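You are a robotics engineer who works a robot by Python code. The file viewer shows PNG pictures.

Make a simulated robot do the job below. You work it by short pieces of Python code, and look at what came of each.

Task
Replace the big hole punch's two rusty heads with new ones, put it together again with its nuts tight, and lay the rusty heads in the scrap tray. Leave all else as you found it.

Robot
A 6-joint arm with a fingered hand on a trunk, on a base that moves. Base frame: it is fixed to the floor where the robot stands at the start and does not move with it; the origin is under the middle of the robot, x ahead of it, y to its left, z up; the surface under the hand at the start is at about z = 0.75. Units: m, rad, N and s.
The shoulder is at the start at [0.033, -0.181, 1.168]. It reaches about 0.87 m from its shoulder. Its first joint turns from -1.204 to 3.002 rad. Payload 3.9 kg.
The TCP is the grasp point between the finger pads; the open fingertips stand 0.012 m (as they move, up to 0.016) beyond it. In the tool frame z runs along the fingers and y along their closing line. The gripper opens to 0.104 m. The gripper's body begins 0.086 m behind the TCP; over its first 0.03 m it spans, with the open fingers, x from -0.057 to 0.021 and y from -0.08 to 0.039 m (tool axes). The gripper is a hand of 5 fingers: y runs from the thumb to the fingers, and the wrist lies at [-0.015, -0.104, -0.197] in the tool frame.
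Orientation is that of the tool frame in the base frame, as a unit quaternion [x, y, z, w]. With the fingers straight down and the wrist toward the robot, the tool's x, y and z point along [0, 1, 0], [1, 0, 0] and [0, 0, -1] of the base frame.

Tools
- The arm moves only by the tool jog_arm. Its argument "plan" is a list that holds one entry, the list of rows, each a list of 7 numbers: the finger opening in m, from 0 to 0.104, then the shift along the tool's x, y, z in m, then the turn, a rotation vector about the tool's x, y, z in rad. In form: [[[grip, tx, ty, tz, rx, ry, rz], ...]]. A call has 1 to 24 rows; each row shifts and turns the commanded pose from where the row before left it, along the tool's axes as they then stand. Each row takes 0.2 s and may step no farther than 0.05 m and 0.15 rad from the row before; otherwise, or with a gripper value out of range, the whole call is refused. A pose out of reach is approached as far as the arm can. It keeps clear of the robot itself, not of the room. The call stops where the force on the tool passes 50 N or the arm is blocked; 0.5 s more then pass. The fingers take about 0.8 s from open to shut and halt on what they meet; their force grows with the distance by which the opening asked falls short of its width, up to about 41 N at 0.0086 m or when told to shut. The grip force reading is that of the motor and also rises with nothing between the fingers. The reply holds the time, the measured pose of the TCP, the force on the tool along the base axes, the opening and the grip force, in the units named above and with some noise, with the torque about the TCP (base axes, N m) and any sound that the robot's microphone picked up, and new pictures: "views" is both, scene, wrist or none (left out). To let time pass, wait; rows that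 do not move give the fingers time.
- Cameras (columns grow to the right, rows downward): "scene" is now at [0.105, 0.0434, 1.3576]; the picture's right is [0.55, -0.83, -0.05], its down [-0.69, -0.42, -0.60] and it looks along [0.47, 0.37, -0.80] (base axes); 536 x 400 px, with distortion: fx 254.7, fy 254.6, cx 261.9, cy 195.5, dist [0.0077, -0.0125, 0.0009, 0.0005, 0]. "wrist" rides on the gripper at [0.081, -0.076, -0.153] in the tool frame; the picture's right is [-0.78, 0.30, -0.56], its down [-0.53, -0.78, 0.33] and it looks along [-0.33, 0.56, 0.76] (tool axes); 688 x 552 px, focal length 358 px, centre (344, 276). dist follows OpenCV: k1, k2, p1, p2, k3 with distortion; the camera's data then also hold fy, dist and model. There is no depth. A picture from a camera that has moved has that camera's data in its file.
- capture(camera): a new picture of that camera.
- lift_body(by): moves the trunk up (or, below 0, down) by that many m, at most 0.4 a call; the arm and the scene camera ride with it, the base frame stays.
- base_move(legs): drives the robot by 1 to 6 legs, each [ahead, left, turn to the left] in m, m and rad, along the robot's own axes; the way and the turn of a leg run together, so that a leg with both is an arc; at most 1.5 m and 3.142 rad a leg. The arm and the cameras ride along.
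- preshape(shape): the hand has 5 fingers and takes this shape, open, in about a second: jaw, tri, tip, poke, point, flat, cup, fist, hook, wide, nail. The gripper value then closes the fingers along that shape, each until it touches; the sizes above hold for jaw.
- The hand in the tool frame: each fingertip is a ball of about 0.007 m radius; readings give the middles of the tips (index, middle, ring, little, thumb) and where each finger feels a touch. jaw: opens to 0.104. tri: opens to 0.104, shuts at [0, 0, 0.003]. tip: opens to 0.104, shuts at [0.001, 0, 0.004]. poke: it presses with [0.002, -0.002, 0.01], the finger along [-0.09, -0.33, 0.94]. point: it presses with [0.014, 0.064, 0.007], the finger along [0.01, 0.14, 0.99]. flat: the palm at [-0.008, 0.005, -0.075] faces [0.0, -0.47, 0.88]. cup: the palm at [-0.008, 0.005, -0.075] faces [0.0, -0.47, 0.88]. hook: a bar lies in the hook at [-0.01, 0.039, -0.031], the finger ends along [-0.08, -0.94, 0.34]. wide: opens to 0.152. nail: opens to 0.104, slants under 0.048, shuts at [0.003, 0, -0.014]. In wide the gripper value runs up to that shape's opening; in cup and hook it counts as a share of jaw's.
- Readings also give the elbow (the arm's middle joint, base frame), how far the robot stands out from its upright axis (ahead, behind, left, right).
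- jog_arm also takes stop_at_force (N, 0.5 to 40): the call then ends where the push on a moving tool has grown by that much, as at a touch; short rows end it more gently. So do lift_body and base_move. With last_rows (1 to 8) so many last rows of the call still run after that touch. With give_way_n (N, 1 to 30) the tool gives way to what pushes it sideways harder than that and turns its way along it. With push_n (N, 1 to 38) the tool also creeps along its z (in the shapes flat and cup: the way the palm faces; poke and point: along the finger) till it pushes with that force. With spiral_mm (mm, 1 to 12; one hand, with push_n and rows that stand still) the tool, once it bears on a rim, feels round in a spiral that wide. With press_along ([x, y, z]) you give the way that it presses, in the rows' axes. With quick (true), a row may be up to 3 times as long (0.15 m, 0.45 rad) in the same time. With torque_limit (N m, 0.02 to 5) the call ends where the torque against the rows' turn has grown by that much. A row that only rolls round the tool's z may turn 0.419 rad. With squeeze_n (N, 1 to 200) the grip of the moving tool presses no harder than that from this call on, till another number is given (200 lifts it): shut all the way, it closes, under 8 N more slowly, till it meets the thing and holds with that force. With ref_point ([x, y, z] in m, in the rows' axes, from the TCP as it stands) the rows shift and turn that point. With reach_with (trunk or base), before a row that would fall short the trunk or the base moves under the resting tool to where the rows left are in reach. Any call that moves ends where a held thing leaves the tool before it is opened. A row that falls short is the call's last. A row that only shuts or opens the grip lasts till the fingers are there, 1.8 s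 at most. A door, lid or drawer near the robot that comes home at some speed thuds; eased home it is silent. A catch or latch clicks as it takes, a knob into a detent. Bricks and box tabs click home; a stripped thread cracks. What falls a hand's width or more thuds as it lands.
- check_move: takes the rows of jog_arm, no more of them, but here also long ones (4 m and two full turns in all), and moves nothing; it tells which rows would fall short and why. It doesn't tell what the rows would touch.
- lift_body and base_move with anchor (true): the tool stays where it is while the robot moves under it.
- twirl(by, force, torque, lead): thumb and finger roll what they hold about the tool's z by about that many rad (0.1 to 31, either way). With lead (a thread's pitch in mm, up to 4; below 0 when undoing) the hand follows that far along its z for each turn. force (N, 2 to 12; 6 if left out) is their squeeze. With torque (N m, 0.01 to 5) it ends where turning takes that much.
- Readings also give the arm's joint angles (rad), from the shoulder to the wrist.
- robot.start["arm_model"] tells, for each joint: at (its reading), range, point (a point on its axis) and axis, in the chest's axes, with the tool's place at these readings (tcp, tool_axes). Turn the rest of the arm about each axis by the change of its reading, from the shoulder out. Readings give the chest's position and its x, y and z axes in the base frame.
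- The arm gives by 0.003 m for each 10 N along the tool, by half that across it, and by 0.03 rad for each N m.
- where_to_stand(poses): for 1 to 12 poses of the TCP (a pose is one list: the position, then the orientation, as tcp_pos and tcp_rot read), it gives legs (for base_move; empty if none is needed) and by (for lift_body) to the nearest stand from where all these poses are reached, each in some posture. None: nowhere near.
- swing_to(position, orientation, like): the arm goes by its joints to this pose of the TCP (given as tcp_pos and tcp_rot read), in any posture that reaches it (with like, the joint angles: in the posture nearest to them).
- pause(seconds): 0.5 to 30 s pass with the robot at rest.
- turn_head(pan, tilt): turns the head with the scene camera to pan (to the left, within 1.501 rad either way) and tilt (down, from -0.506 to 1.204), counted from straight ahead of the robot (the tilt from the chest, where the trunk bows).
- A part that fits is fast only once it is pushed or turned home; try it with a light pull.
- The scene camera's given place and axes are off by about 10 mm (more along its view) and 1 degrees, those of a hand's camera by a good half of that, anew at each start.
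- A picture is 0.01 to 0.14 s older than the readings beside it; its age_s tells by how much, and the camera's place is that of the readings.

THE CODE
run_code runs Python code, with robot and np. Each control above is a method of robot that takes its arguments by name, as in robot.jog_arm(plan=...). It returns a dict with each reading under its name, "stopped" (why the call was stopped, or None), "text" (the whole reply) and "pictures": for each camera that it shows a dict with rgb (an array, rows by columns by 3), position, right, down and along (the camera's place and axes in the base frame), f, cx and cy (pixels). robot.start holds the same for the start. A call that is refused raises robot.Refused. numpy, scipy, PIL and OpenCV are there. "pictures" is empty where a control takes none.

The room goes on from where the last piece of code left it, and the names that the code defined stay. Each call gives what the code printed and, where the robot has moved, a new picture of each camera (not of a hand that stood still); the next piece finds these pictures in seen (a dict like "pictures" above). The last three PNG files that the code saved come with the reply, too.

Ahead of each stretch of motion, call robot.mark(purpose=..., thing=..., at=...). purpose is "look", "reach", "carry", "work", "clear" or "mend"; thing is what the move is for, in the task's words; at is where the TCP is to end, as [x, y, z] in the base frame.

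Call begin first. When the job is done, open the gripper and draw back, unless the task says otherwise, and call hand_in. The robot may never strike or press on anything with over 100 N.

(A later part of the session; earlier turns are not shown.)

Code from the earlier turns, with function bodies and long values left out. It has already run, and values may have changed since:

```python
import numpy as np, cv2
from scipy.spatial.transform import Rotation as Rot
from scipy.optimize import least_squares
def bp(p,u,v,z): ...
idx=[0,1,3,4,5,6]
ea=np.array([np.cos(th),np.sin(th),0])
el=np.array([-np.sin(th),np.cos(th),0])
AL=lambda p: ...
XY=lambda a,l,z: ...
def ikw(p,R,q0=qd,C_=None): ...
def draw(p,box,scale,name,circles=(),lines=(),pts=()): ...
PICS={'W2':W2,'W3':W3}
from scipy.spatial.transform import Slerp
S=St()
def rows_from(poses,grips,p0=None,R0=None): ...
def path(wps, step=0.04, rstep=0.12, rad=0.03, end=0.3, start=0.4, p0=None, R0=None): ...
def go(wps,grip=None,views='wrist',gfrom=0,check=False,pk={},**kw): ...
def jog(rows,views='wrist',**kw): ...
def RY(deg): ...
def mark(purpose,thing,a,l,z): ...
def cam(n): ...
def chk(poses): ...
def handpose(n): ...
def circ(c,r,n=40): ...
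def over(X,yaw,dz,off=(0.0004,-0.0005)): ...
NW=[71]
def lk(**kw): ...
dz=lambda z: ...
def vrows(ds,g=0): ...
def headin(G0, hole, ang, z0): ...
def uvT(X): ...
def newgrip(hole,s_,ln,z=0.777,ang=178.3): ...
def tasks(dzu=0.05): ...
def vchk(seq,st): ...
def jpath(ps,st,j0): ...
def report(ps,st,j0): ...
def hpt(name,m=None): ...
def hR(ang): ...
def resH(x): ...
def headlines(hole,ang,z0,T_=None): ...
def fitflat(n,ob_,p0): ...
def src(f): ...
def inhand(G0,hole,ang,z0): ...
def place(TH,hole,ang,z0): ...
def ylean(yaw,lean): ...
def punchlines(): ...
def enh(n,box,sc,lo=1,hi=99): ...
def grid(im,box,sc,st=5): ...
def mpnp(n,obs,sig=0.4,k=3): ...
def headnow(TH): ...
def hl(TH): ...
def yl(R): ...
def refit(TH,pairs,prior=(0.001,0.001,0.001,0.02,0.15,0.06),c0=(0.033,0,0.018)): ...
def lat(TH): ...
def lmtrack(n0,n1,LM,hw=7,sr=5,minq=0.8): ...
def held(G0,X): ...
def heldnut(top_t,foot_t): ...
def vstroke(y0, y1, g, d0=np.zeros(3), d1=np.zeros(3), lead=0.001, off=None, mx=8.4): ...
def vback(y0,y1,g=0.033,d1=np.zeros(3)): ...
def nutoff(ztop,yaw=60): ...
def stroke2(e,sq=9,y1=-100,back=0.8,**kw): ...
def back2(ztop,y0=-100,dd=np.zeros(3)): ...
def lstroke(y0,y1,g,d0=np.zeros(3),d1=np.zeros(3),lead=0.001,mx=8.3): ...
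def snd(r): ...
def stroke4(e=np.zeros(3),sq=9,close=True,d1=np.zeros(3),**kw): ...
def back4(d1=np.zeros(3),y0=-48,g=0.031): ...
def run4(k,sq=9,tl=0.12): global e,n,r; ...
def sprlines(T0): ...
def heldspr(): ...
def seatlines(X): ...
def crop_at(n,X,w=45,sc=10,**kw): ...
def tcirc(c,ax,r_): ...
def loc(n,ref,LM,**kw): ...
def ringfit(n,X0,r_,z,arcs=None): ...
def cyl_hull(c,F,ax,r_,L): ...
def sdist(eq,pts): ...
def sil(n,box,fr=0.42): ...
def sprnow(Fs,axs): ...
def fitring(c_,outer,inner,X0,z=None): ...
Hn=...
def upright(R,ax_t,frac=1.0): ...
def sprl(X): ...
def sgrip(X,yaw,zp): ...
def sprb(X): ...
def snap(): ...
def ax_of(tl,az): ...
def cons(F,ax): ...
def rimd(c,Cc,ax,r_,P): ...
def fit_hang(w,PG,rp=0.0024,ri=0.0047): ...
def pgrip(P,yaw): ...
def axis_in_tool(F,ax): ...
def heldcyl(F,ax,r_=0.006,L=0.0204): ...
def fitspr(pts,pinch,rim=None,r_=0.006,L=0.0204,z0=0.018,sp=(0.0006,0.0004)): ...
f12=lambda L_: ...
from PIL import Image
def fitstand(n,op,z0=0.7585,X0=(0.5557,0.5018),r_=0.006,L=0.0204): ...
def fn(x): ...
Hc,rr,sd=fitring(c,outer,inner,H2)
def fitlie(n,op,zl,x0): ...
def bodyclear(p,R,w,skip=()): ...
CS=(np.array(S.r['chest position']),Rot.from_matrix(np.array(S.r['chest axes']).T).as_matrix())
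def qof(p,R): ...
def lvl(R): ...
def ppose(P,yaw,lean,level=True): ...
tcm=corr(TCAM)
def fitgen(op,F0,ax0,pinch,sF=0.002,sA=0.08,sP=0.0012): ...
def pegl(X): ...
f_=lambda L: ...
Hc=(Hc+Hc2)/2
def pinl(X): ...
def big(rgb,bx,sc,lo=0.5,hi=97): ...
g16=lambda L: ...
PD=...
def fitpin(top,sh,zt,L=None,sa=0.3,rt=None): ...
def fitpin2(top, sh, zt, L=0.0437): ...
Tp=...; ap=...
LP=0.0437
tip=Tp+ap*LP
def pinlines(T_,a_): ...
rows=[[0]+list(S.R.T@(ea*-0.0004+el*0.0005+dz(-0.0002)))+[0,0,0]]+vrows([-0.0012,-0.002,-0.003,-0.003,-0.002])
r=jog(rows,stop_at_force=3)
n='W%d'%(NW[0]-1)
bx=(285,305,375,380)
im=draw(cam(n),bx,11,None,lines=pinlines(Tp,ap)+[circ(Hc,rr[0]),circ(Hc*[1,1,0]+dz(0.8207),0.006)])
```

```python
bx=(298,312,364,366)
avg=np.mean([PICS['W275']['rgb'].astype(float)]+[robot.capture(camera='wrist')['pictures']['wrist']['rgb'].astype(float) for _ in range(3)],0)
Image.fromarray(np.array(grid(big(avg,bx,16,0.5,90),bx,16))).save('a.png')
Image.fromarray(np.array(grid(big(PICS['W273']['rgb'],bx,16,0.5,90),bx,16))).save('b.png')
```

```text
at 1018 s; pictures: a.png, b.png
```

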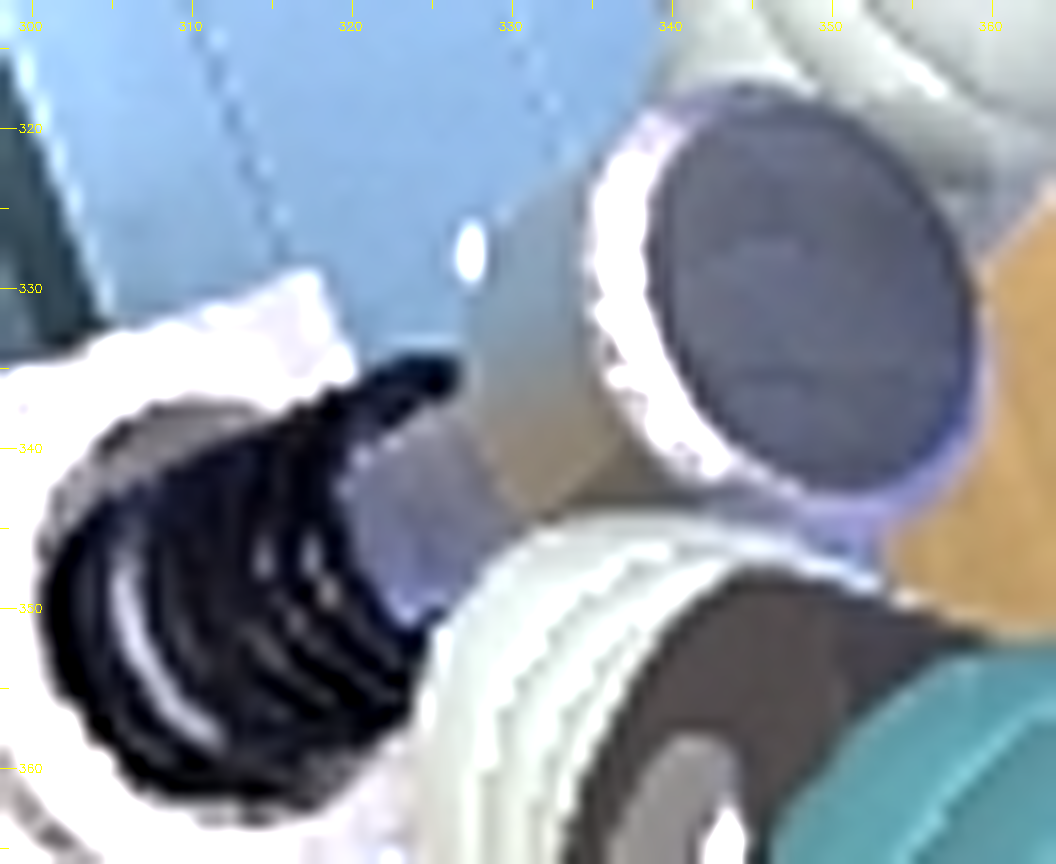

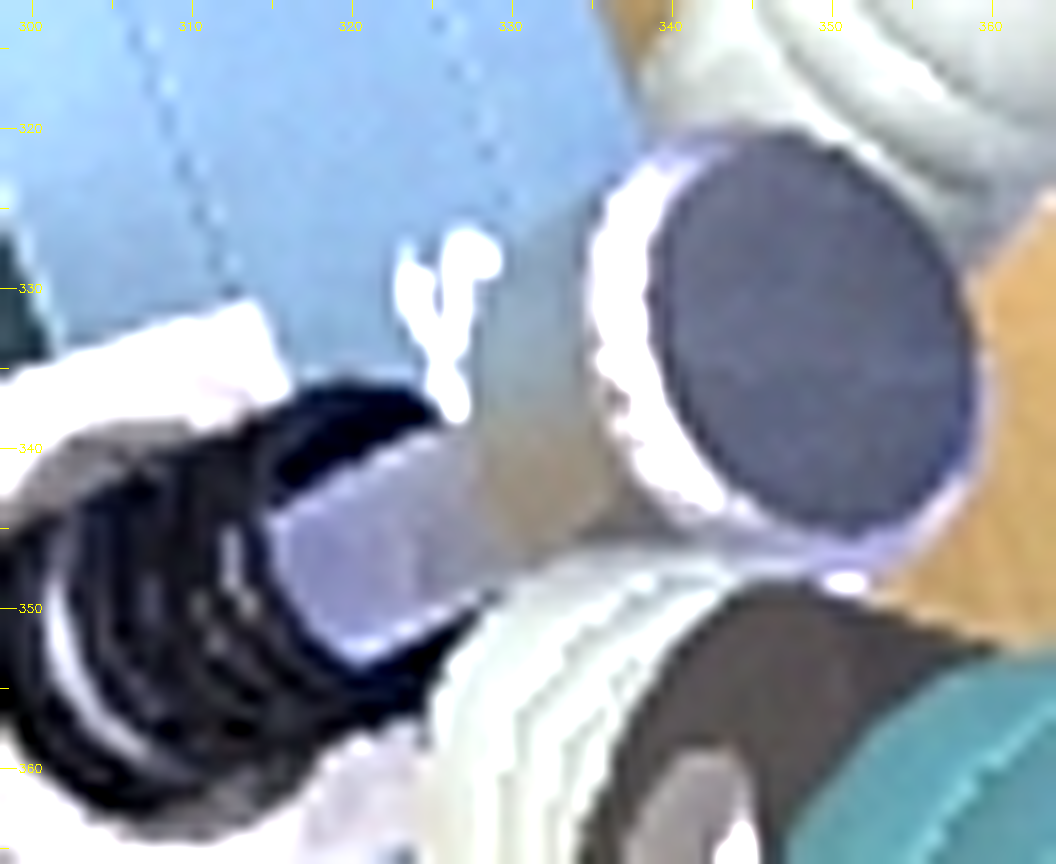

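```python
g16b=lambda L:np.array(L)/16+[298,312]
def fithid(n,top,sh,zt,ax0,sa=0.02):
    p_,R_=handpose(n)
    def get(x):
        a_=np.array([x[3],x[4],1.]);a_/=np.linalg.norm(a_);return x[:3],a_
    def fn(x):
        T_,a_=get(x)
        return np.r_[rimd(tcm,T_,a_,x[5],top)/0.4,sdist(cyl_hull(tcm,T_,a_,x[6],LP),sh)/0.25,(T_[2]-zt)/0.0005,(x[3:5]-ax0[:2])/sa,(x[6]-0.0028)/0.0002]
    s_=least_squares(fn,[0.002,0.002,zt,0,0,0.0063,0.0028],x_scale=[.001]*3+[.02,.02,.001,.001]);T_,a_=get(s_.x)
    print(n,'top',(T_*1000).round(1),'ax',a_.round(3),'r',(s_.x[5:]*1000).round(2),'world top',AL(p_+R_@T_),'tip',AL(p_+R_@(T_+a_*LP)));return T_,a_
fithid('W273',g16b([(648,290),(665,205),(710,150),(785,135),(865,170),(935,250),(975,350),(968,445),(920,510),(845,537),(765,510),(690,425)]),g16b([(285,505),(350,468),(420,432),(375,658),(430,630),(490,597)]),-0.001,ap,0.04)
for zt in (-0.001,-0.002,-0.003):
  Tq,aq=fithid('W275',g16b([(647,260),(660,170),(700,115),(770,98),(850,130),(925,210),(972,310),(965,405),(920,470),(845,493),(760,470),(685,385)]),g16b([(350,462),(400,430),(450,402),(420,625),(445,612)]),zt,ap,0.04)
```

```text
W273 top [ 1.5  2.5 -1. ] ax [-0.003 -0.099  0.995] r [6.52 3.07] world top [0.5844 0.0995 0.8464] tip [0.5815 0.0976 0.8028]
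W275 top [ 2.1  3.6 -1. ] ax [-0.028 -0.12   0.992] r [6.49 3.04] world top [0.5844 0.1005 0.8423] tip [0.5815 0.0972 0.7989]
W275 top [ 2.6  3.1 -2. ] ax [-0.028 -0.119  0.992] r [6.44 3.02] world top [0.5836 0.1005 0.8433] tip [0.5808 0.0972 0.7999]
W275 top [ 3.1  2.5 -3. ] ax [-0.028 -0.119  0.992] r [6.4 3. ] world top [0.5829 0.1005 0.8443] tip [0.58   0.0971 0.8009]
at 1018 s; pictures: none, as the robot has not moved
```

```python
Tq=np.array([0.0024,0.0033,-0.0016]);aq=np.array([-0.024,-0.100,1]);aq/=np.linalg.norm(aq)
print('now top',AL(S.p+S.R@Tq),'tip',AL(S.p+S.R@(Tq+aq*LP)))
Rn=upright(S.R,-aq,0.8)
tq=Tq+aq*LP;tw=S.p+S.R@tq;Xt=Hc*[1,1,0]+dz(tw[2]+0.0028)
sl=Slerp([0,1],Rot.from_matrix([S.R,Rn]))
ps=[(S.p+dz(0.002),S.R)]
for k in (0.5,1):
    Rk=sl(k).as_matrix();X=tw+(Xt-tw)*[k,k,1];ps.append((X-Rk@tq,Rk))
mark('work','pin of head 2',0.5838,0.0985,0.829)
r=jog(rows_from(ps,[0]*len(ps)))
_=lk();n='W%d'%(NW[0]-1);print(n, r['fingertips'])
print('top',AL(S.p+S.R@Tq),'tip',AL(S.p+S.R@tq),'seat',AL(Hc))
bx=(298,312,364,366)
Image.fromarray(np.array(grid(big(PICS[n]['rgb'],bx,16,0.5,90),bx,16))).save('b.png')
```

```text
now top [0.5839 0.1006 0.8429] tip [0.5816 0.098  0.7994]
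t 1019.1 stop None | al [0.5834 0.0975 0.8447] d [ 1.1 -0.4 -1.2] yaw 45.1 tilt [0.047 0.078] F [ 0.   0.2 -0.1] T [-0.04  0.05 -0.01] w 0.0092 gf 5.6 q [0.415, 0.857, 0.0, 1.257, 1.346, -1.241, -0.86]
   > touch: [[0.0017, 0.0079, 0.005], -, -, -, [0.0023, -0.0058, 0.0027]]
  look W276 8 pts; perr [ 0.1 -0.4 -0.7] [-0.5 -0.5 -0.4] hand [0.5838 0.0967 0.843 ] tilt [0.0476 0.0769] yaw 45.02
W276 [[0.0017, 0.0128, 0.0039], [-0.0079, -0.0022, -0.0575], [-0.0259, -0.0046, -0.0656], [-0.0376, -0.0059, -0.0711], [-0.0004, -0.0111, 0.0033]]
top [0.5844 0.1006 0.8449] tip [0.5841 0.1002 0.8012] seat [0.5838 0.0991 0.8025]
at 1019 s; pictures: scene, wrist, b.png
```

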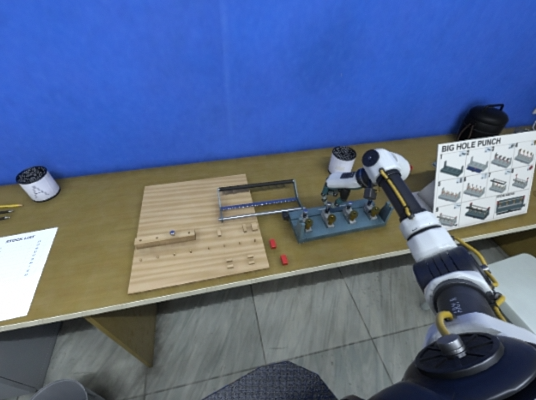

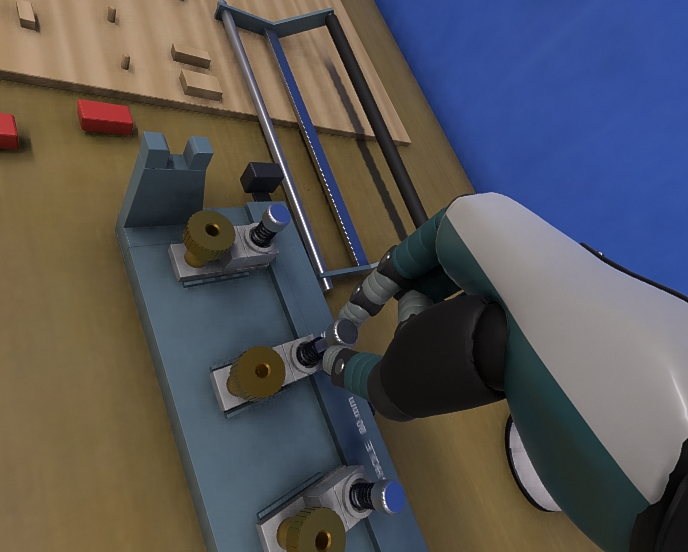

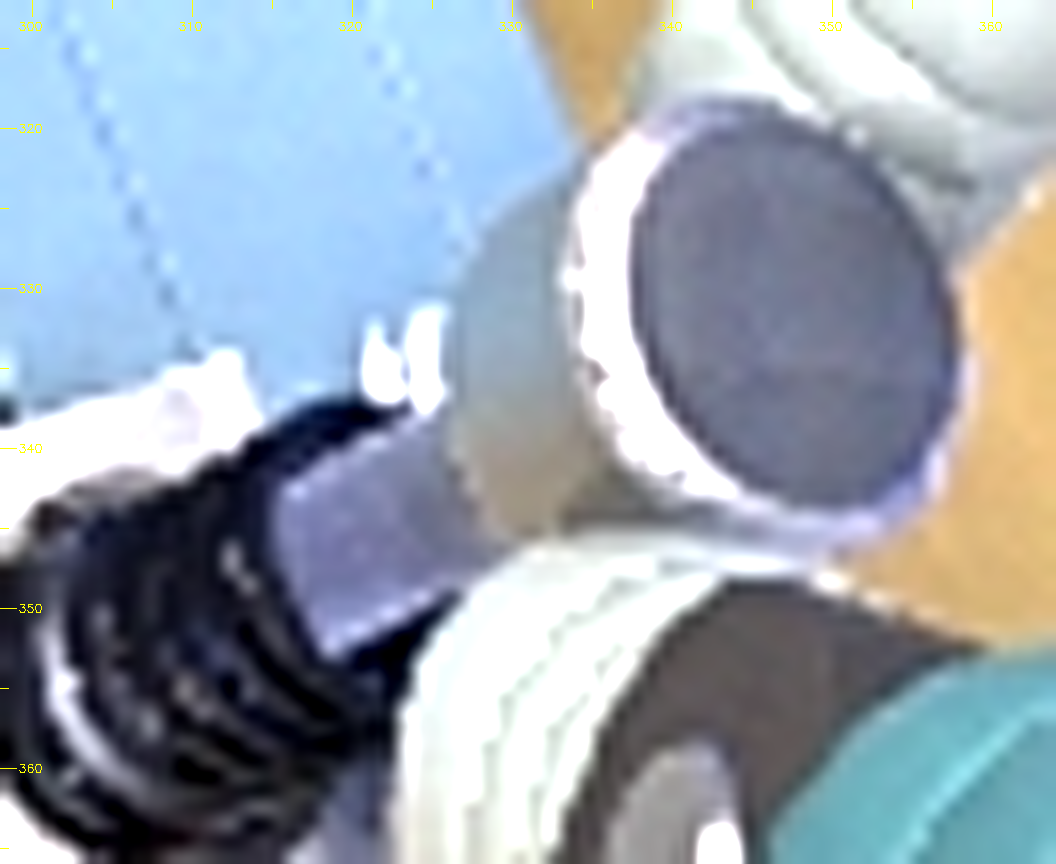

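```python
T0,a0=fithid('W271',g16(PD['W271'][0]),g16([(370,378),(300,412),(330,580),(410,548),(400,365),(270,598)]),-0.001,ap,0.04)
print('true',(Tp*1000).round(1),ap.round(3))
T6,a6=fithid('W276',g16b([(628,280),(642,190),(685,132),(755,113),(835,143),(910,225),(955,325),(948,420),(903,487),(828,513),(745,490),(668,405)]),g16b([(295,487),(350,452),(420,415),(345,650),(400,618),(470,580)]),-0.0012,aq,0.04)
ac=a6-(a0-ap);ac/=np.linalg.norm(ac)
print(ac.round(3),'top',AL(S.p+S.R@T6),'tip',AL(S.p+S.R@(T6+ac*LP)))
bx=(285,305,375,380)
im=draw(cam('W276'),bx,11,None,lines=pinlines(T6,ac)+[circ(Hc,rr[0]),circ(Hc*[1,1,0]+dz(0.8207),0.006),circ(Hc*[1,1,0]+dz(0.8207),0.003)]);Image.fromarray(np.clip((im/255.)**0.6*340,0,255).astype(np.uint8)).save('a.png')
```

```text
W271 top [ 1.9  1.9 -1. ] ax [ 0.005 -0.055  0.998] r [6.45 2.88] world top [0.5831 0.1024 0.8777] tip [0.5812 0.1011 0.8341]
true [ 1.9  1.9 -1. ] [-0.024 -0.027  0.999]
W276 top [ 2.5  2.7 -1.2] ax [ 0.001 -0.121  0.993] r [6.54 2.89] world top [0.5839 0.1003 0.8445] tip [0.5822 0.1    0.8008]
[-0.028 -0.093  0.995] top [0.5839 0.1003 0.8445] tip [0.584  0.0999 0.8008]
at 1019 s; pictures: a.png
```

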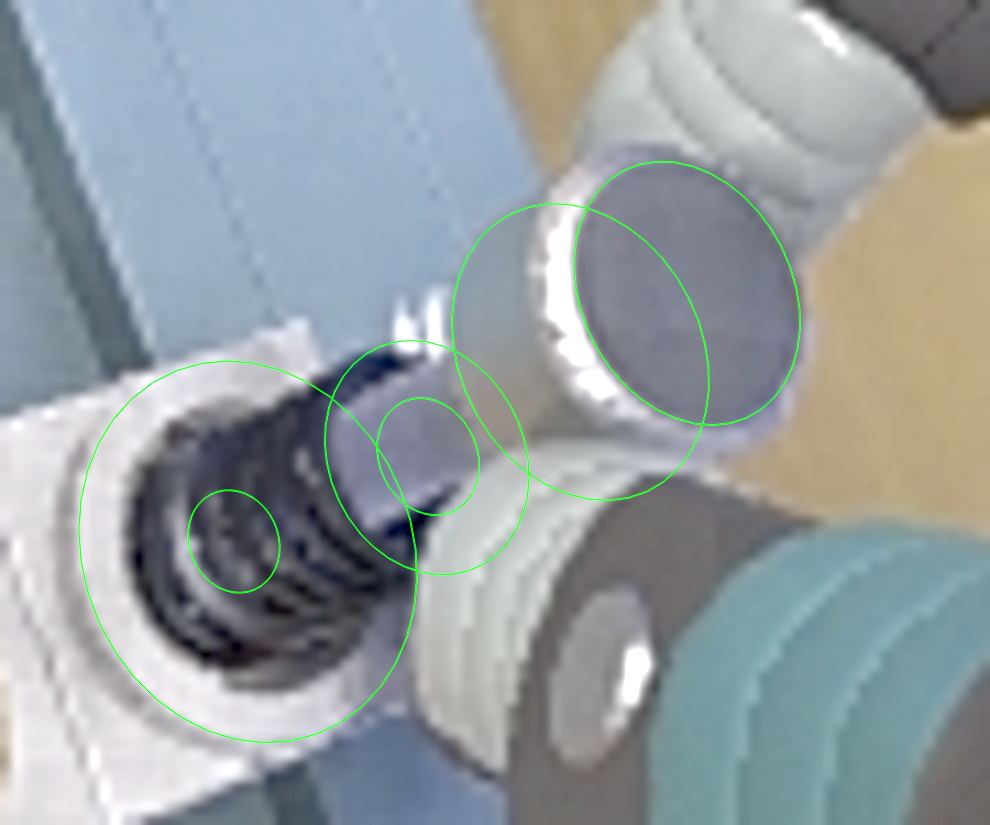

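```python
Tp,ap=T6.copy(),ac.copy();tip=Tp+ap*LP
rows=[[0]+list(S.R.T@(ea*-0.0001+el*-0.0007+dz(0.0)))+[0,0,0]]+vrows([-0.0012,-0.0012,-0.0015,-0.002,-0.003,-0.003,-0.002])
r=jog(rows,stop_at_force=2.5)
_=lk();n='W%d'%(NW[0]-1);print(n, r['fingertips'])
print('tip',AL(S.p+S.R@tip),'top',AL(S.p+S.R@Tp),'axis',AL(-S.R@ap),'seat',AL(Hc))
bx=(285,305,375,380)
im=draw(cam(n),bx,11,None,lines=pinlines(Tp,ap)+[circ(Hc,rr[0]),circ(Hc*[1,1,0]+dz(0.8207),0.006)]);Image.fromarray(np.clip((im/255.)**0.6*340,0,255).astype(np.uint8)).save('a.png')
```

```text
t 1021.0 stop None | al [0.5829 0.0953 0.8312] d [ 0.3  0.  -2.5] yaw 45.0 tilt [0.049 0.077] F [ 0.7 -0.7 -0.9] T [ 0.01 -0.   -0.02] w 0.0092 gf 6.2 q [0.417, 0.84, 0.0, 1.22, 1.34, -1.227, -0.895]
   > touch: [[0.002, 0.0076, 0.004], -, -, -, [0.0016, -0.0059, 0.0031]]
  look W277 8 pts; perr [-0.   0.9 -0.5] [ 0.2 -0.9  1. ] hand [0.5832 0.096  0.8294] tilt [0.0491 0.0779] yaw 45.06
W277 [[0.0017, 0.0128, 0.0039], [-0.0079, -0.0022, -0.0575], [-0.0259, -0.0046, -0.0656], [-0.0376, -0.0059, -0.0711], [-0.0004, -0.0111, 0.0033]]
tip [0.5834 0.0993 0.7872] top [0.5833 0.0996 0.8309] axis [-0.0036  0.0081  1.    ] seat [0.5838 0.0991 0.8025]
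at 1021 s; pictures: scene, wrist, a.png
```

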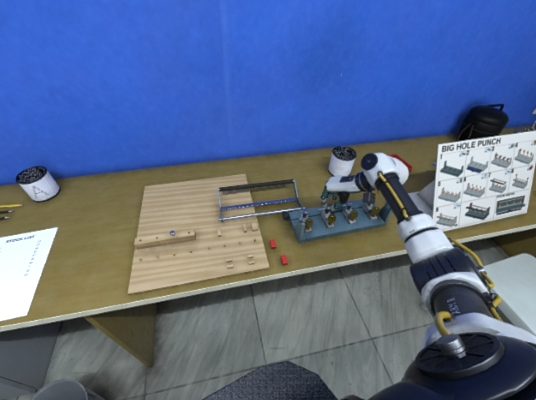

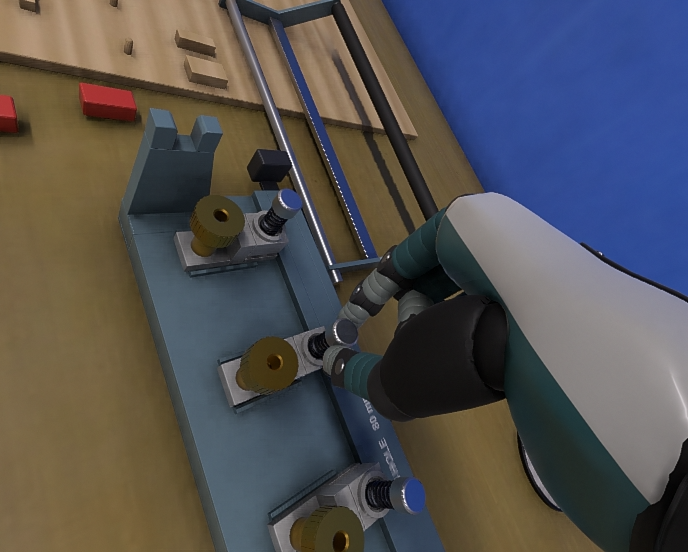

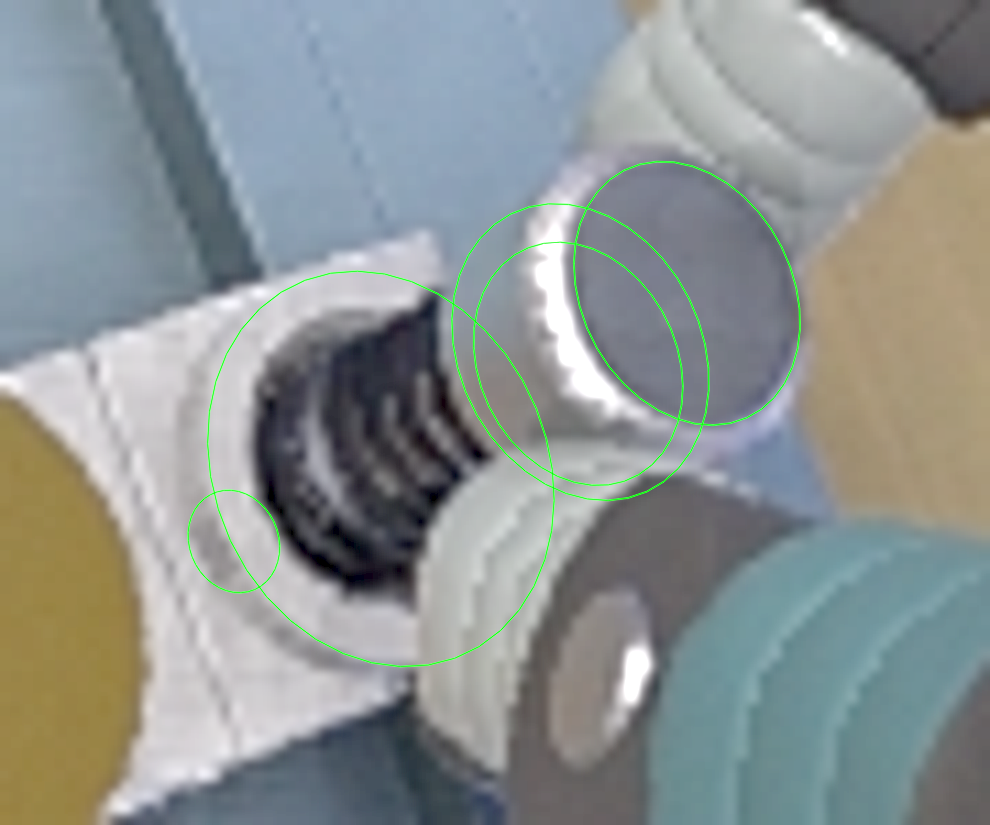

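```python
r=jog(vrows([-0.001]),squeeze_n=3,views=None)
mark('clear','pin of head 2',0.5832,0.096,0.8284)
r=jog([[0.018,0,0,0,0,0,0],[0.026,0,0,0,0,0,0]])
_=lk();n='W%d'%(NW[0]-1);print(n, r['fingertips'])
Xp=Hc*[1,1,0]+dz(0.8295)
bx=(295,305,385,380)
im=draw(cam(n),bx,11,None,lines=[circ(Hc,rr[0]),circ(Xp,0.0063)]);Image.fromarray(np.clip((im/255.)**0.6*340,0,255).astype(np.uint8)).save('a.png')
```

```text
t 1021.7 stop None | al [0.5828 0.0963 0.829 ] d [ 0.1 -0.8 -1.9] yaw 44.9 tilt [0.048 0.079] F [ 0.3 -0.1 -0.2] T [-0.01  0.01  0.03] w 0.0083 gf 2.8 q [0.417, 0.836, 0.0, 1.216, 1.339, -1.225, -0.897]
   > touch: [[0.0025, 0.0082, 0.0034], -, -, -, [0.0016, -0.0065, 0.0048]]
t 1023.4 stop None | al [0.5831 0.0967 0.8296] d [-0.3 -1.4 -2.3] yaw 45.0 tilt [0.049 0.079] F [-0.1 -0.1 -0.8] T [0.01 0.02 0.02] w 0.0255 gf 0.0 q [0.417, 0.836, 0.0, 1.218, 1.339, -1.225, -0.897]
   > mean force: [0.07, 0.07, -0.2]
  look W278 6 pts; perr [ 0.6  0.2 -0.7] [-0.2 -0.7  0.3] hand [0.5833 0.0961 0.8278] tilt [0.0489 0.0784] yaw 45.01
W278 [[-0.0006, 0.0208, 0.0041], [-0.0086, -0.0031, -0.0486], [-0.0249, -0.0076, -0.0548], [-0.0364, -0.0075, -0.063], [-0.0002, -0.0212, 0.0033]]
at 1023 s; pictures: scene, wrist, a.png
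```

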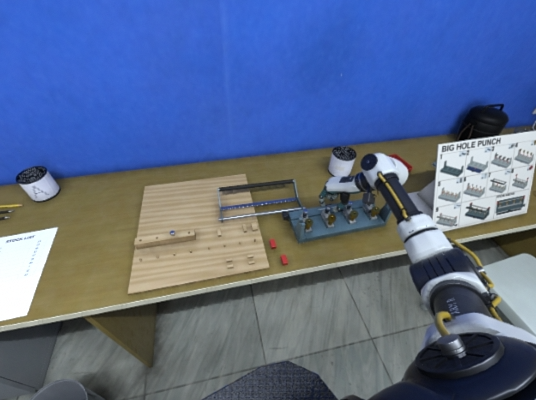

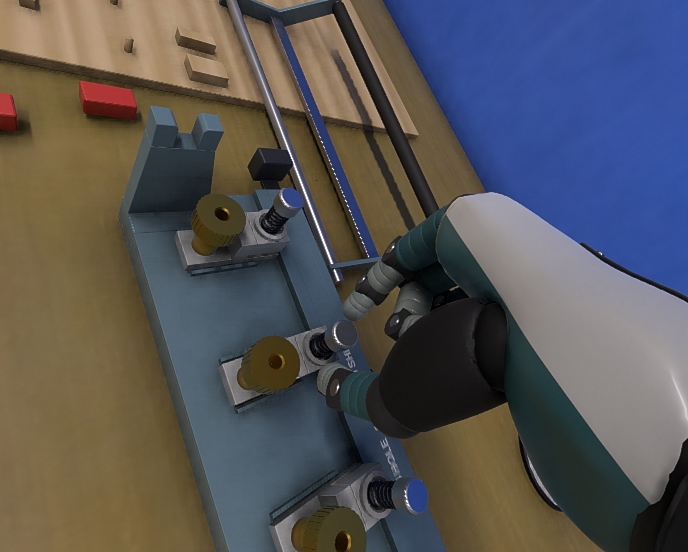

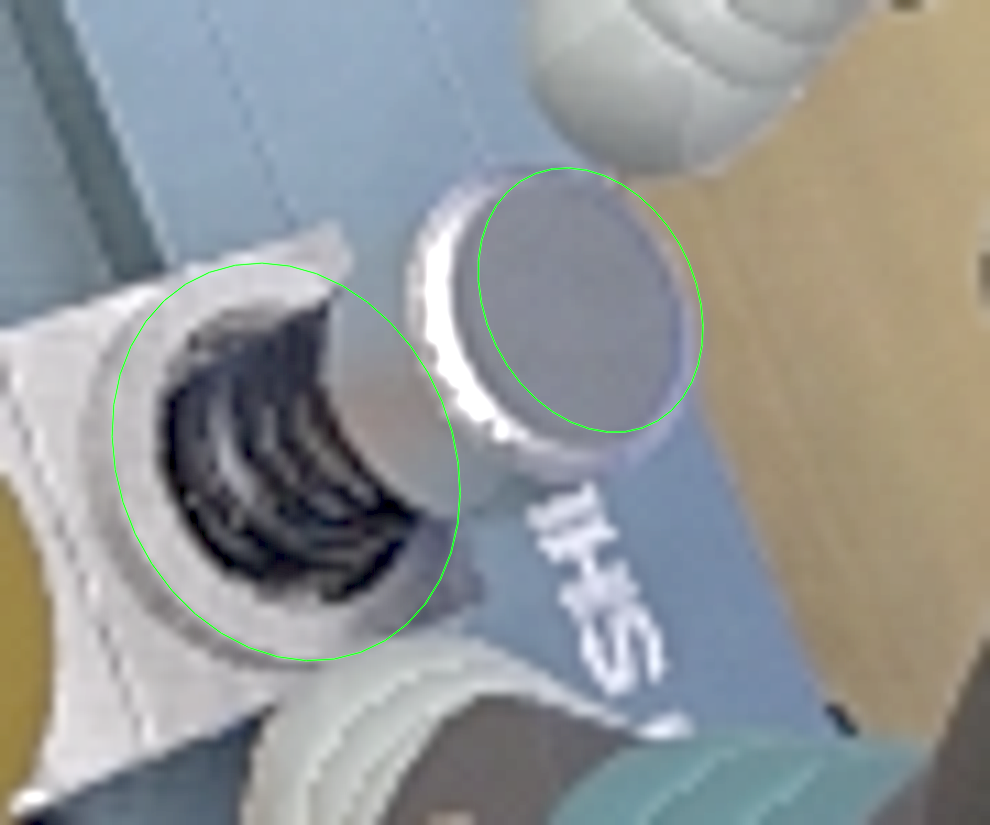

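```python
hp=(XY(0.6150,0.6055,0.822),RY(62))
wps=[(S.p+dz(0.042),S.R),(XY(0.594,0.21,0.882),RY(48)),(XY(0.612,0.575,0.855),RY(62)),hp]
pk=dict(step=0.04,rstep=0.14,rad=0.022,start=0.3,end=0.25)
ps=path(wps,**pk);print(len(ps),[AL(p_) for p_,_ in ps[:4]],min(bodyclear(p_,R_,0.027)[0] for p_,R_ in ps[1:]));print(chk(ps)['text'][:40])
mark('reach','pin of head 4',0.615,0.6055,0.801)
r=go(wps,pk=pk)
_=lk();n='W%d'%(NW[0]-1);print(n, r['fingertips'])
P4=XY(0.6147,0.6055,0.802)
im,b=crop_at(n,P4,w=40,sc=12,lines=[circ(P4,0.0063)]);Image.fromarray(im).save('a.png');print(b)
```

```text
17 [array([0.5833, 0.0961, 0.8395]), array([0.5836, 0.099 , 0.8625]), array([0.5866, 0.1309, 0.8735]), array([0.5902, 0.1697, 0.8777])] (35.9, 'nut2', 'T')
every row is in reach
fingertips at the 
t 1027.6 stop None | al [0.6144 0.6048 0.8188] d [-0.5  1.6  2. ] yaw 62.3 tilt [-0.008  0.001] F [-0.5 -0.2 -0.3] T [ 0.02 -0.01 -0.02] w 0.0255 gf 0.0 q [0.833, -0.265, 0.0, 0.925, 0.244, -1.25, -0.752]
  look W279 8 pts; perr [0.2 0.5 0.9] [ 0.8 -0.1 -0.8] hand [0.6146 0.6065 0.8208] tilt [-0.0059  0.0018] yaw 62.22
W279 [[-0.0006, 0.0208, 0.0041], [-0.0078, -0.0038, -0.0475], [-0.0249, -0.0076, -0.0548], [-0.0377, -0.0076, -0.0613], [-0.0002, -0.0212, 0.0033]]
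(289, 307, 369, 387)
at 1028 s; pictures: scene, wrist, a.png
```

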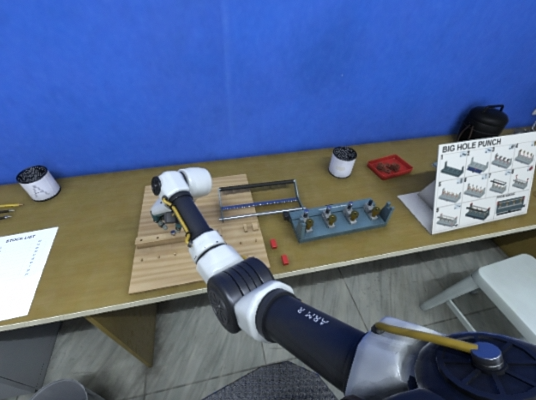

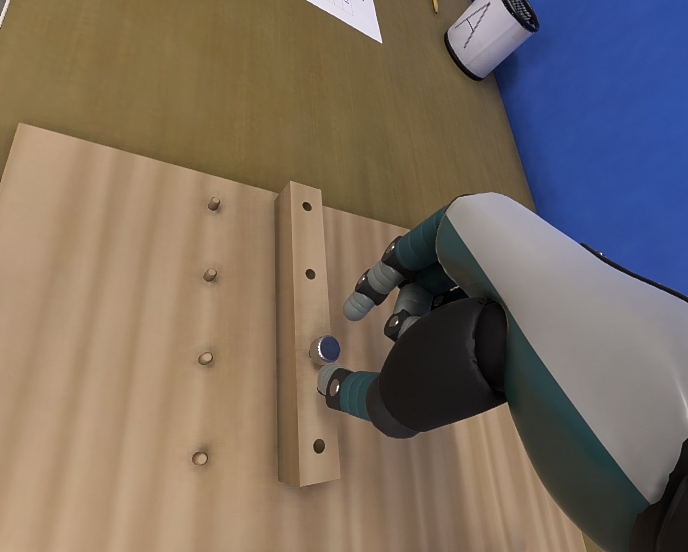

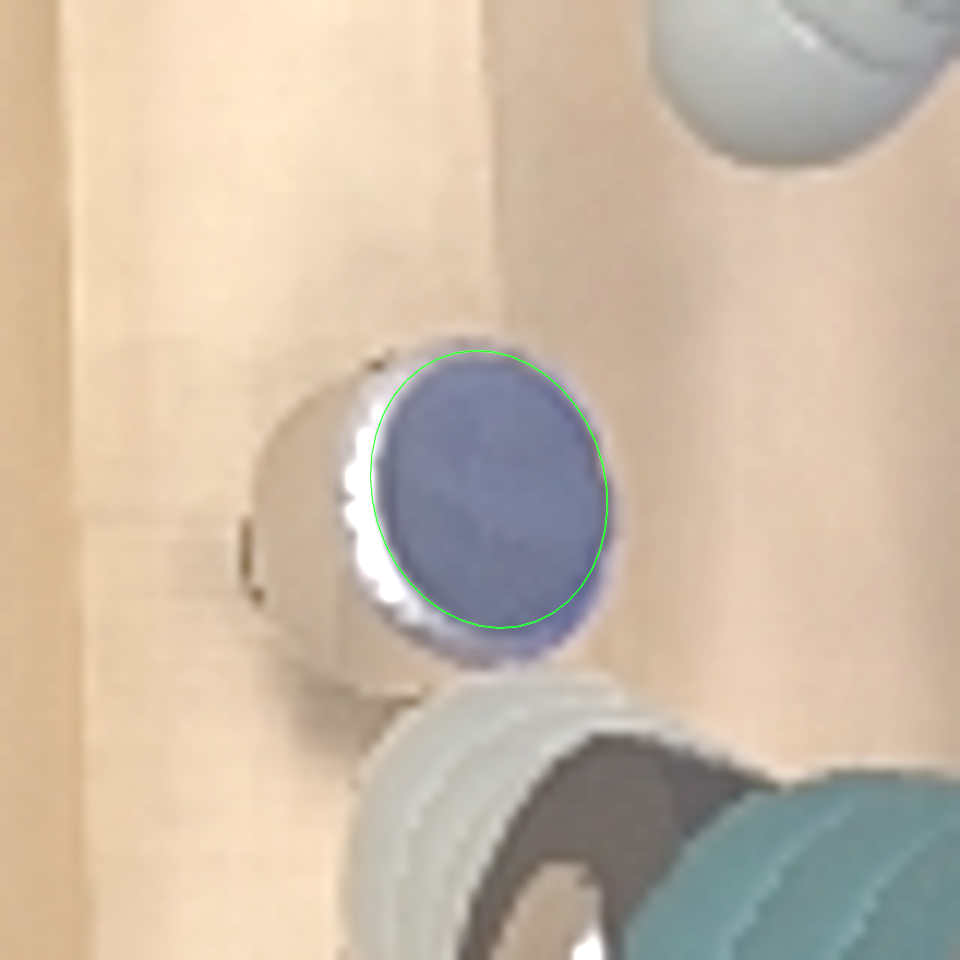

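```python
P4=bp(cam('W279'),289+492/12,307+497/12,0.802);print(AL(P4))
tp=over(P4*[1,1,0],62.2,0.801,off=(-0.0007,-0.0004));print(AL(tp[0]),AL(tp[0]-S.p))
e=(tp[0]-S.p);eh=e*[1,1,0]*0.9
ps=[(S.p+eh*k+dz(e[2]*z_),S.R) for k,z_ in ((0.7,0.25),(1,0.6),(1,0.87),(1,1))]
r=jog(rows_from(ps,[0.026]*len(ps)),stop_at_force=3)
_=lk();n='W%d'%(NW[0]-1)
d=S.R.T@(P4-dz(0.004)-S.p);print('in tool',(d*1000).round(1))
if r['stopped'] is None and abs(d[0]+0.0007)<0.0008 and abs(d[1]+0.0004)<0.0012 and abs(d[2]-0.003)<0.0013:
    r=jog([[0,0,0,0,0,0,0]],squeeze_n=7)
    _=lk();n='W%d'%(NW[0]-1);print(n, r['fingertips'])
im,b=crop_at(n,P4,w=40,sc=12,lines=[circ(P4,0.0063)]);Image.fromarray(im).save('a.png');print(b)
```

```text
[0.6147 0.6051 0.802 ]
[0.6143 0.6057 0.801 ] [-0.0003 -0.0007 -0.0198]
t 1028.8 stop None | al [0.615  0.6043 0.7994] d [0.1 1.8 0.7] yaw 62.2 tilt [-0.008  0.001] F [-0.1 -0.8  0.8] T [0.03 0.   0.03] w 0.0255 gf 0.1 q [0.836, -0.257, 0.0, 0.859, 0.258, -1.189, -0.773]
  look W280 8 pts; perr [0.1 0.5 1. ] [ 0.7 -0.3 -0.8] hand [0.6151 0.6058 0.8009] tilt [-0.0066  0.0027] yaw 62.21
in tool [-0.1 -0.8  2.9]
t 1030.0 stop None | al [0.6156 0.6035 0.799 ] d [-0.6  1.5  2.9] yaw 62.2 tilt [-0.007  0.001] F [ 0.4 -0.8 -0.3] T [-0.03 -0.02 -0.04] w 0.0102 gf 7.0 q [0.838, -0.255, 0.0, 0.855, 0.26, -1.187, -0.775]
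   > mean force: [-0.08, -0.11, 0.04]
   > touch: [[0.0004, 0.0078, 0.0039], -, -, -, [-0.0005, -0.0063, 0.0026]]
  look W281 8 pts; perr [-0.   0.8 -0.2] [ 0.3 -0.3 -0.8] hand [0.6153 0.6054 0.8005] tilt [-0.006   0.0011] yaw 62.22
W281 [[0.0004, 0.0127, 0.0039], [-0.0083, -0.004, -0.0484], [-0.0249, -0.0072, -0.0574], [-0.0362, -0.008, -0.0643], [-0.0002, -0.0122, 0.0034]]
(309, 298, 389, 378)
at 1030 s; pictures: scene, wrist, a.png
```

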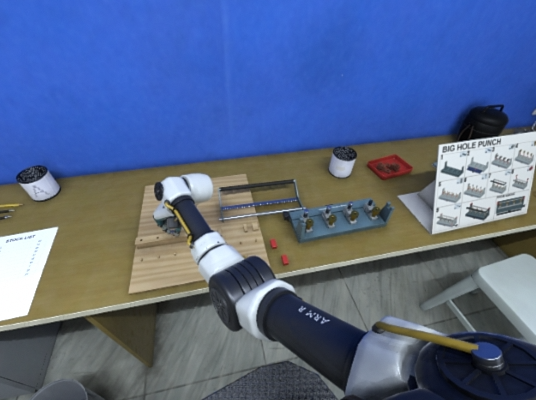

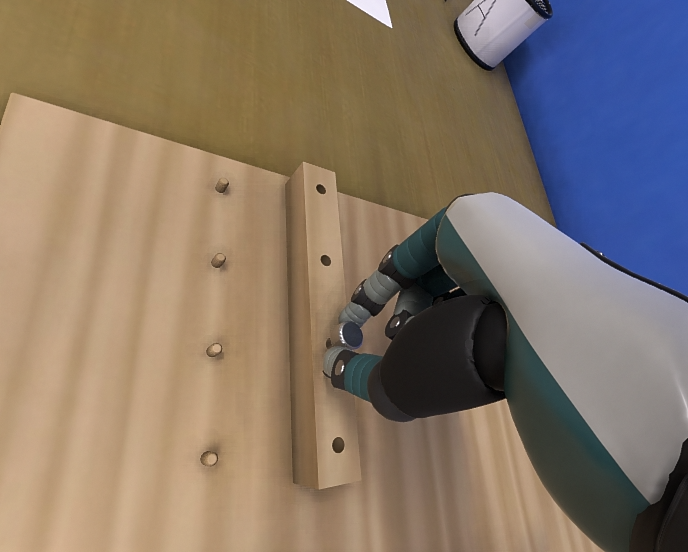

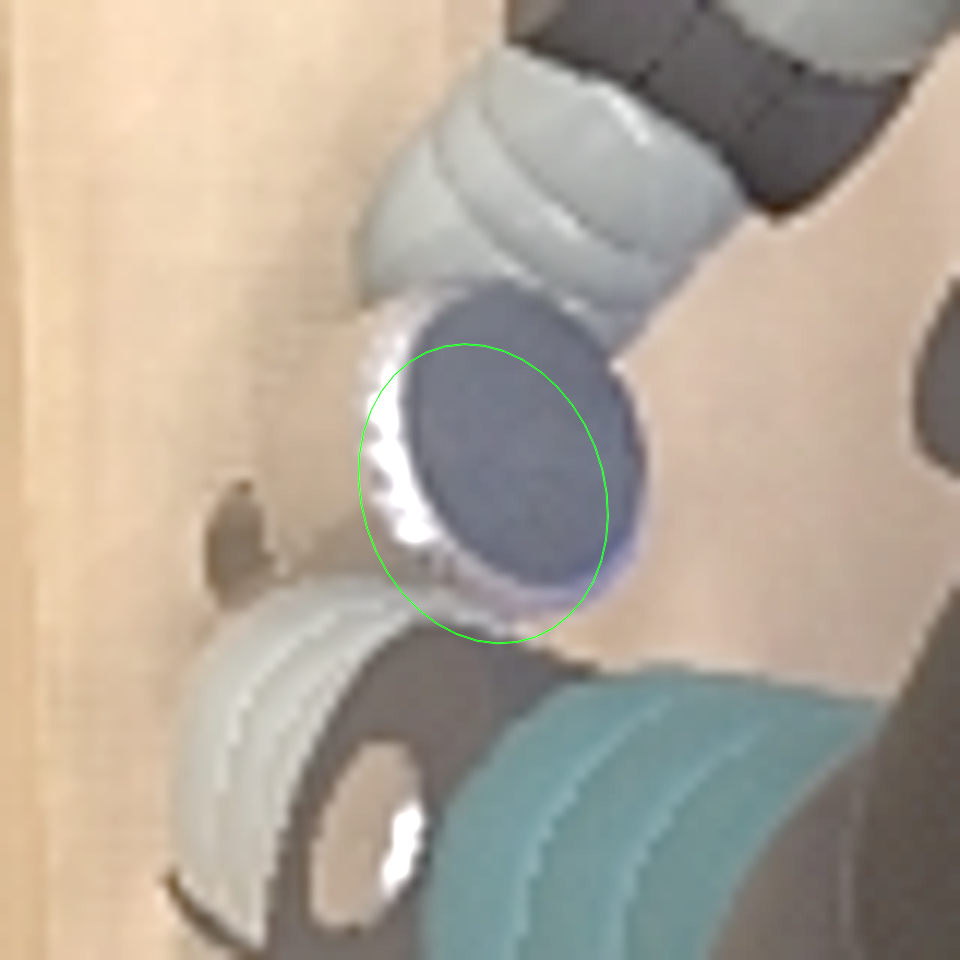

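```python
H4=Hn*[1,1,0]+dz(0.8025);print(AL(H4))
hp=(XY(0.5844,-0.0608,0.876),RY(-45))
wps=[(S.p+dz(0.062),S.R),(XY(0.612,0.40,0.888),RY(42)),(XY(0.607,0.12,0.893),RY(-5)),(XY(0.592,-0.04,0.888),RY(-42)),hp]
pk=dict(step=0.045,rstep=0.145,rad=0.022,start=0.15,end=0.22)
ps=path(wps,**pk);print(len(ps),[AL(p_) for p_,_ in ps[:5]],[AL(p_) for p_,_ in ps[-7:]]);print(chk(ps[:24])['text'][:200])
jn=np.array(S.r['joint angles']);o=[]
for p_,R_ in ps:
    jn,e=ikw(p_,R_,jn,C_=CS);o.append(np.r_[jn[idx],e])
print(np.array(o).round(2)[::3])
```

```text
[ 0.5844 -0.0608  0.8025]
22 [array([0.6153, 0.6054, 0.8072]), array([0.6153, 0.6054, 0.8205]), array([0.6153, 0.6054, 0.8406]), array([0.6151, 0.5933, 0.8625]), array([0.6146, 0.5604, 0.8681])] [array([0.6036, 0.0837, 0.8919]), array([0.6003, 0.0482, 0.8908]), array([0.5969, 0.0126, 0.8896]), array([ 0.594 , -0.0186,  0.8887]), array([ 0.592 , -0.035 ,  0.8872]), array([ 0.5874, -0.0527,  0.8807]), array([ 0.5844, -0.0608,  0.876 ])]
every row is in reach
fingertips at the last pose, as now bent (base frame): [[0.591, 0.075, 0.875], [0.572, 0.077, 0.928], [0.56, 0.064, 0.936], [0.554, 0.055, 0.943], [0.569, 0.088, 0.876]]
[[ 0.85 -0.25  0.85  0.26 -1.19 -0.77  0.  ]
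 [ 0.84 -0.26  1.06  0.24 -1.37 -0.71  0.  ]
 [ 0.68 -0.07  1.41  0.3  -1.51 -0.56  0.  ]
 [ 0.56  0.2   1.61  0.42 -1.51 -0.3   0.  ]
 [ 0.44  0.5   1.65  0.47 -1.4   0.07  0.  ]
 [ 0.37  0.72  1.55  0.45 -1.29  0.42  0.  ]
 [ 0.39  0.81  1.35  0.35 -1.27  0.72  0.  ]
 [ 0.4   0.83  1.23  0.32 -1.23  0.8   0.  ]]
at 1030 s; pictures: scene, wrist
```

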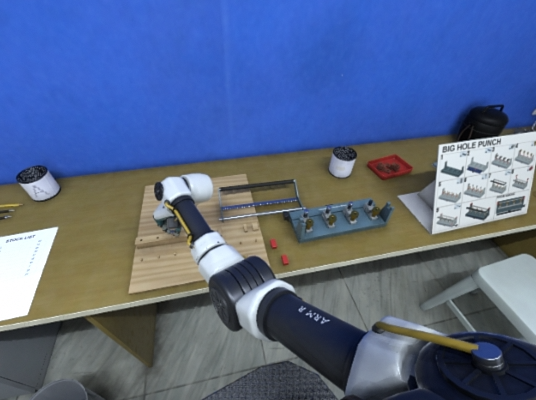

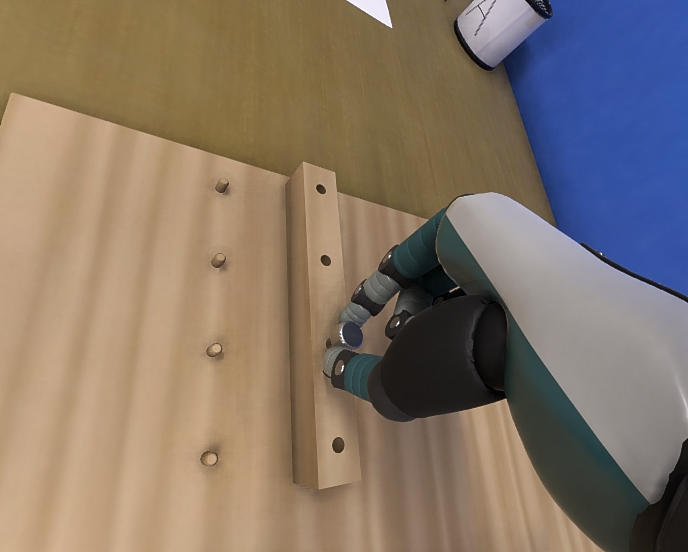

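```python
mark('carry','pin of head 4',0.5844,-0.0608,0.828)
r=go(wps,pk=pk,squeeze_n=10)
_=lk();n='W%d'%(NW[0]-1);print(n, r['fingertips'])
bx=(275,305,375,385)
im=draw(cam(n),bx,10,None,lines=[circ(H4,0.0104),circ(H4*[1,1,0]+dz(0.8003),0.006),circ(H4*[1,1,0]+dz(0.8207),0.006)]);Image.fromarray(np.clip((im/255.)**0.6*340,0,255).astype(np.uint8)).save('a.png')
bx=(298,316,364,364)
avg=np.mean([PICS[n]['rgb'].astype(float)]+[robot.capture(camera='wrist')['pictures']['wrist']['rgb'].astype(float) for _ in range(3)],0)
Image.fromarray(np.array(grid(big(avg,bx,16,0.5,95),bx,16))).save('b.png')
```

```text
t 1034.8 stop None | al [ 0.582  -0.0614  0.8789] d [ 0.3  0.7 -0.4] yaw -45.3 tilt [ 0.003 -0.001] F [ 0.   0.  -0.2] T [0.01 0.01 0.01] w 0.0102 gf 9.7 q [0.372, 0.846, 0.0, 1.288, 0.326, -1.25, 0.833]
   > touch: [[0.0005, 0.0096, 0.0032], -, -, -, [0.0004, -0.0065, 0.0026]]
  look W282 3 pts; perr [-0.  -0.2  0.1] [-0.  -0.2  0.2] hand [ 0.5824 -0.0616  0.8793] tilt [ 0.0011 -0.0024] yaw -45.29
W282 [[0.001, 0.0126, 0.0043], [-0.0085, -0.0028, -0.0592], [-0.025, -0.0046, -0.0649], [-0.0371, -0.005, -0.0711], [0.0, -0.0115, 0.0025]]
at 1035 s; pictures: scene, wrist, a.png, b.png
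```

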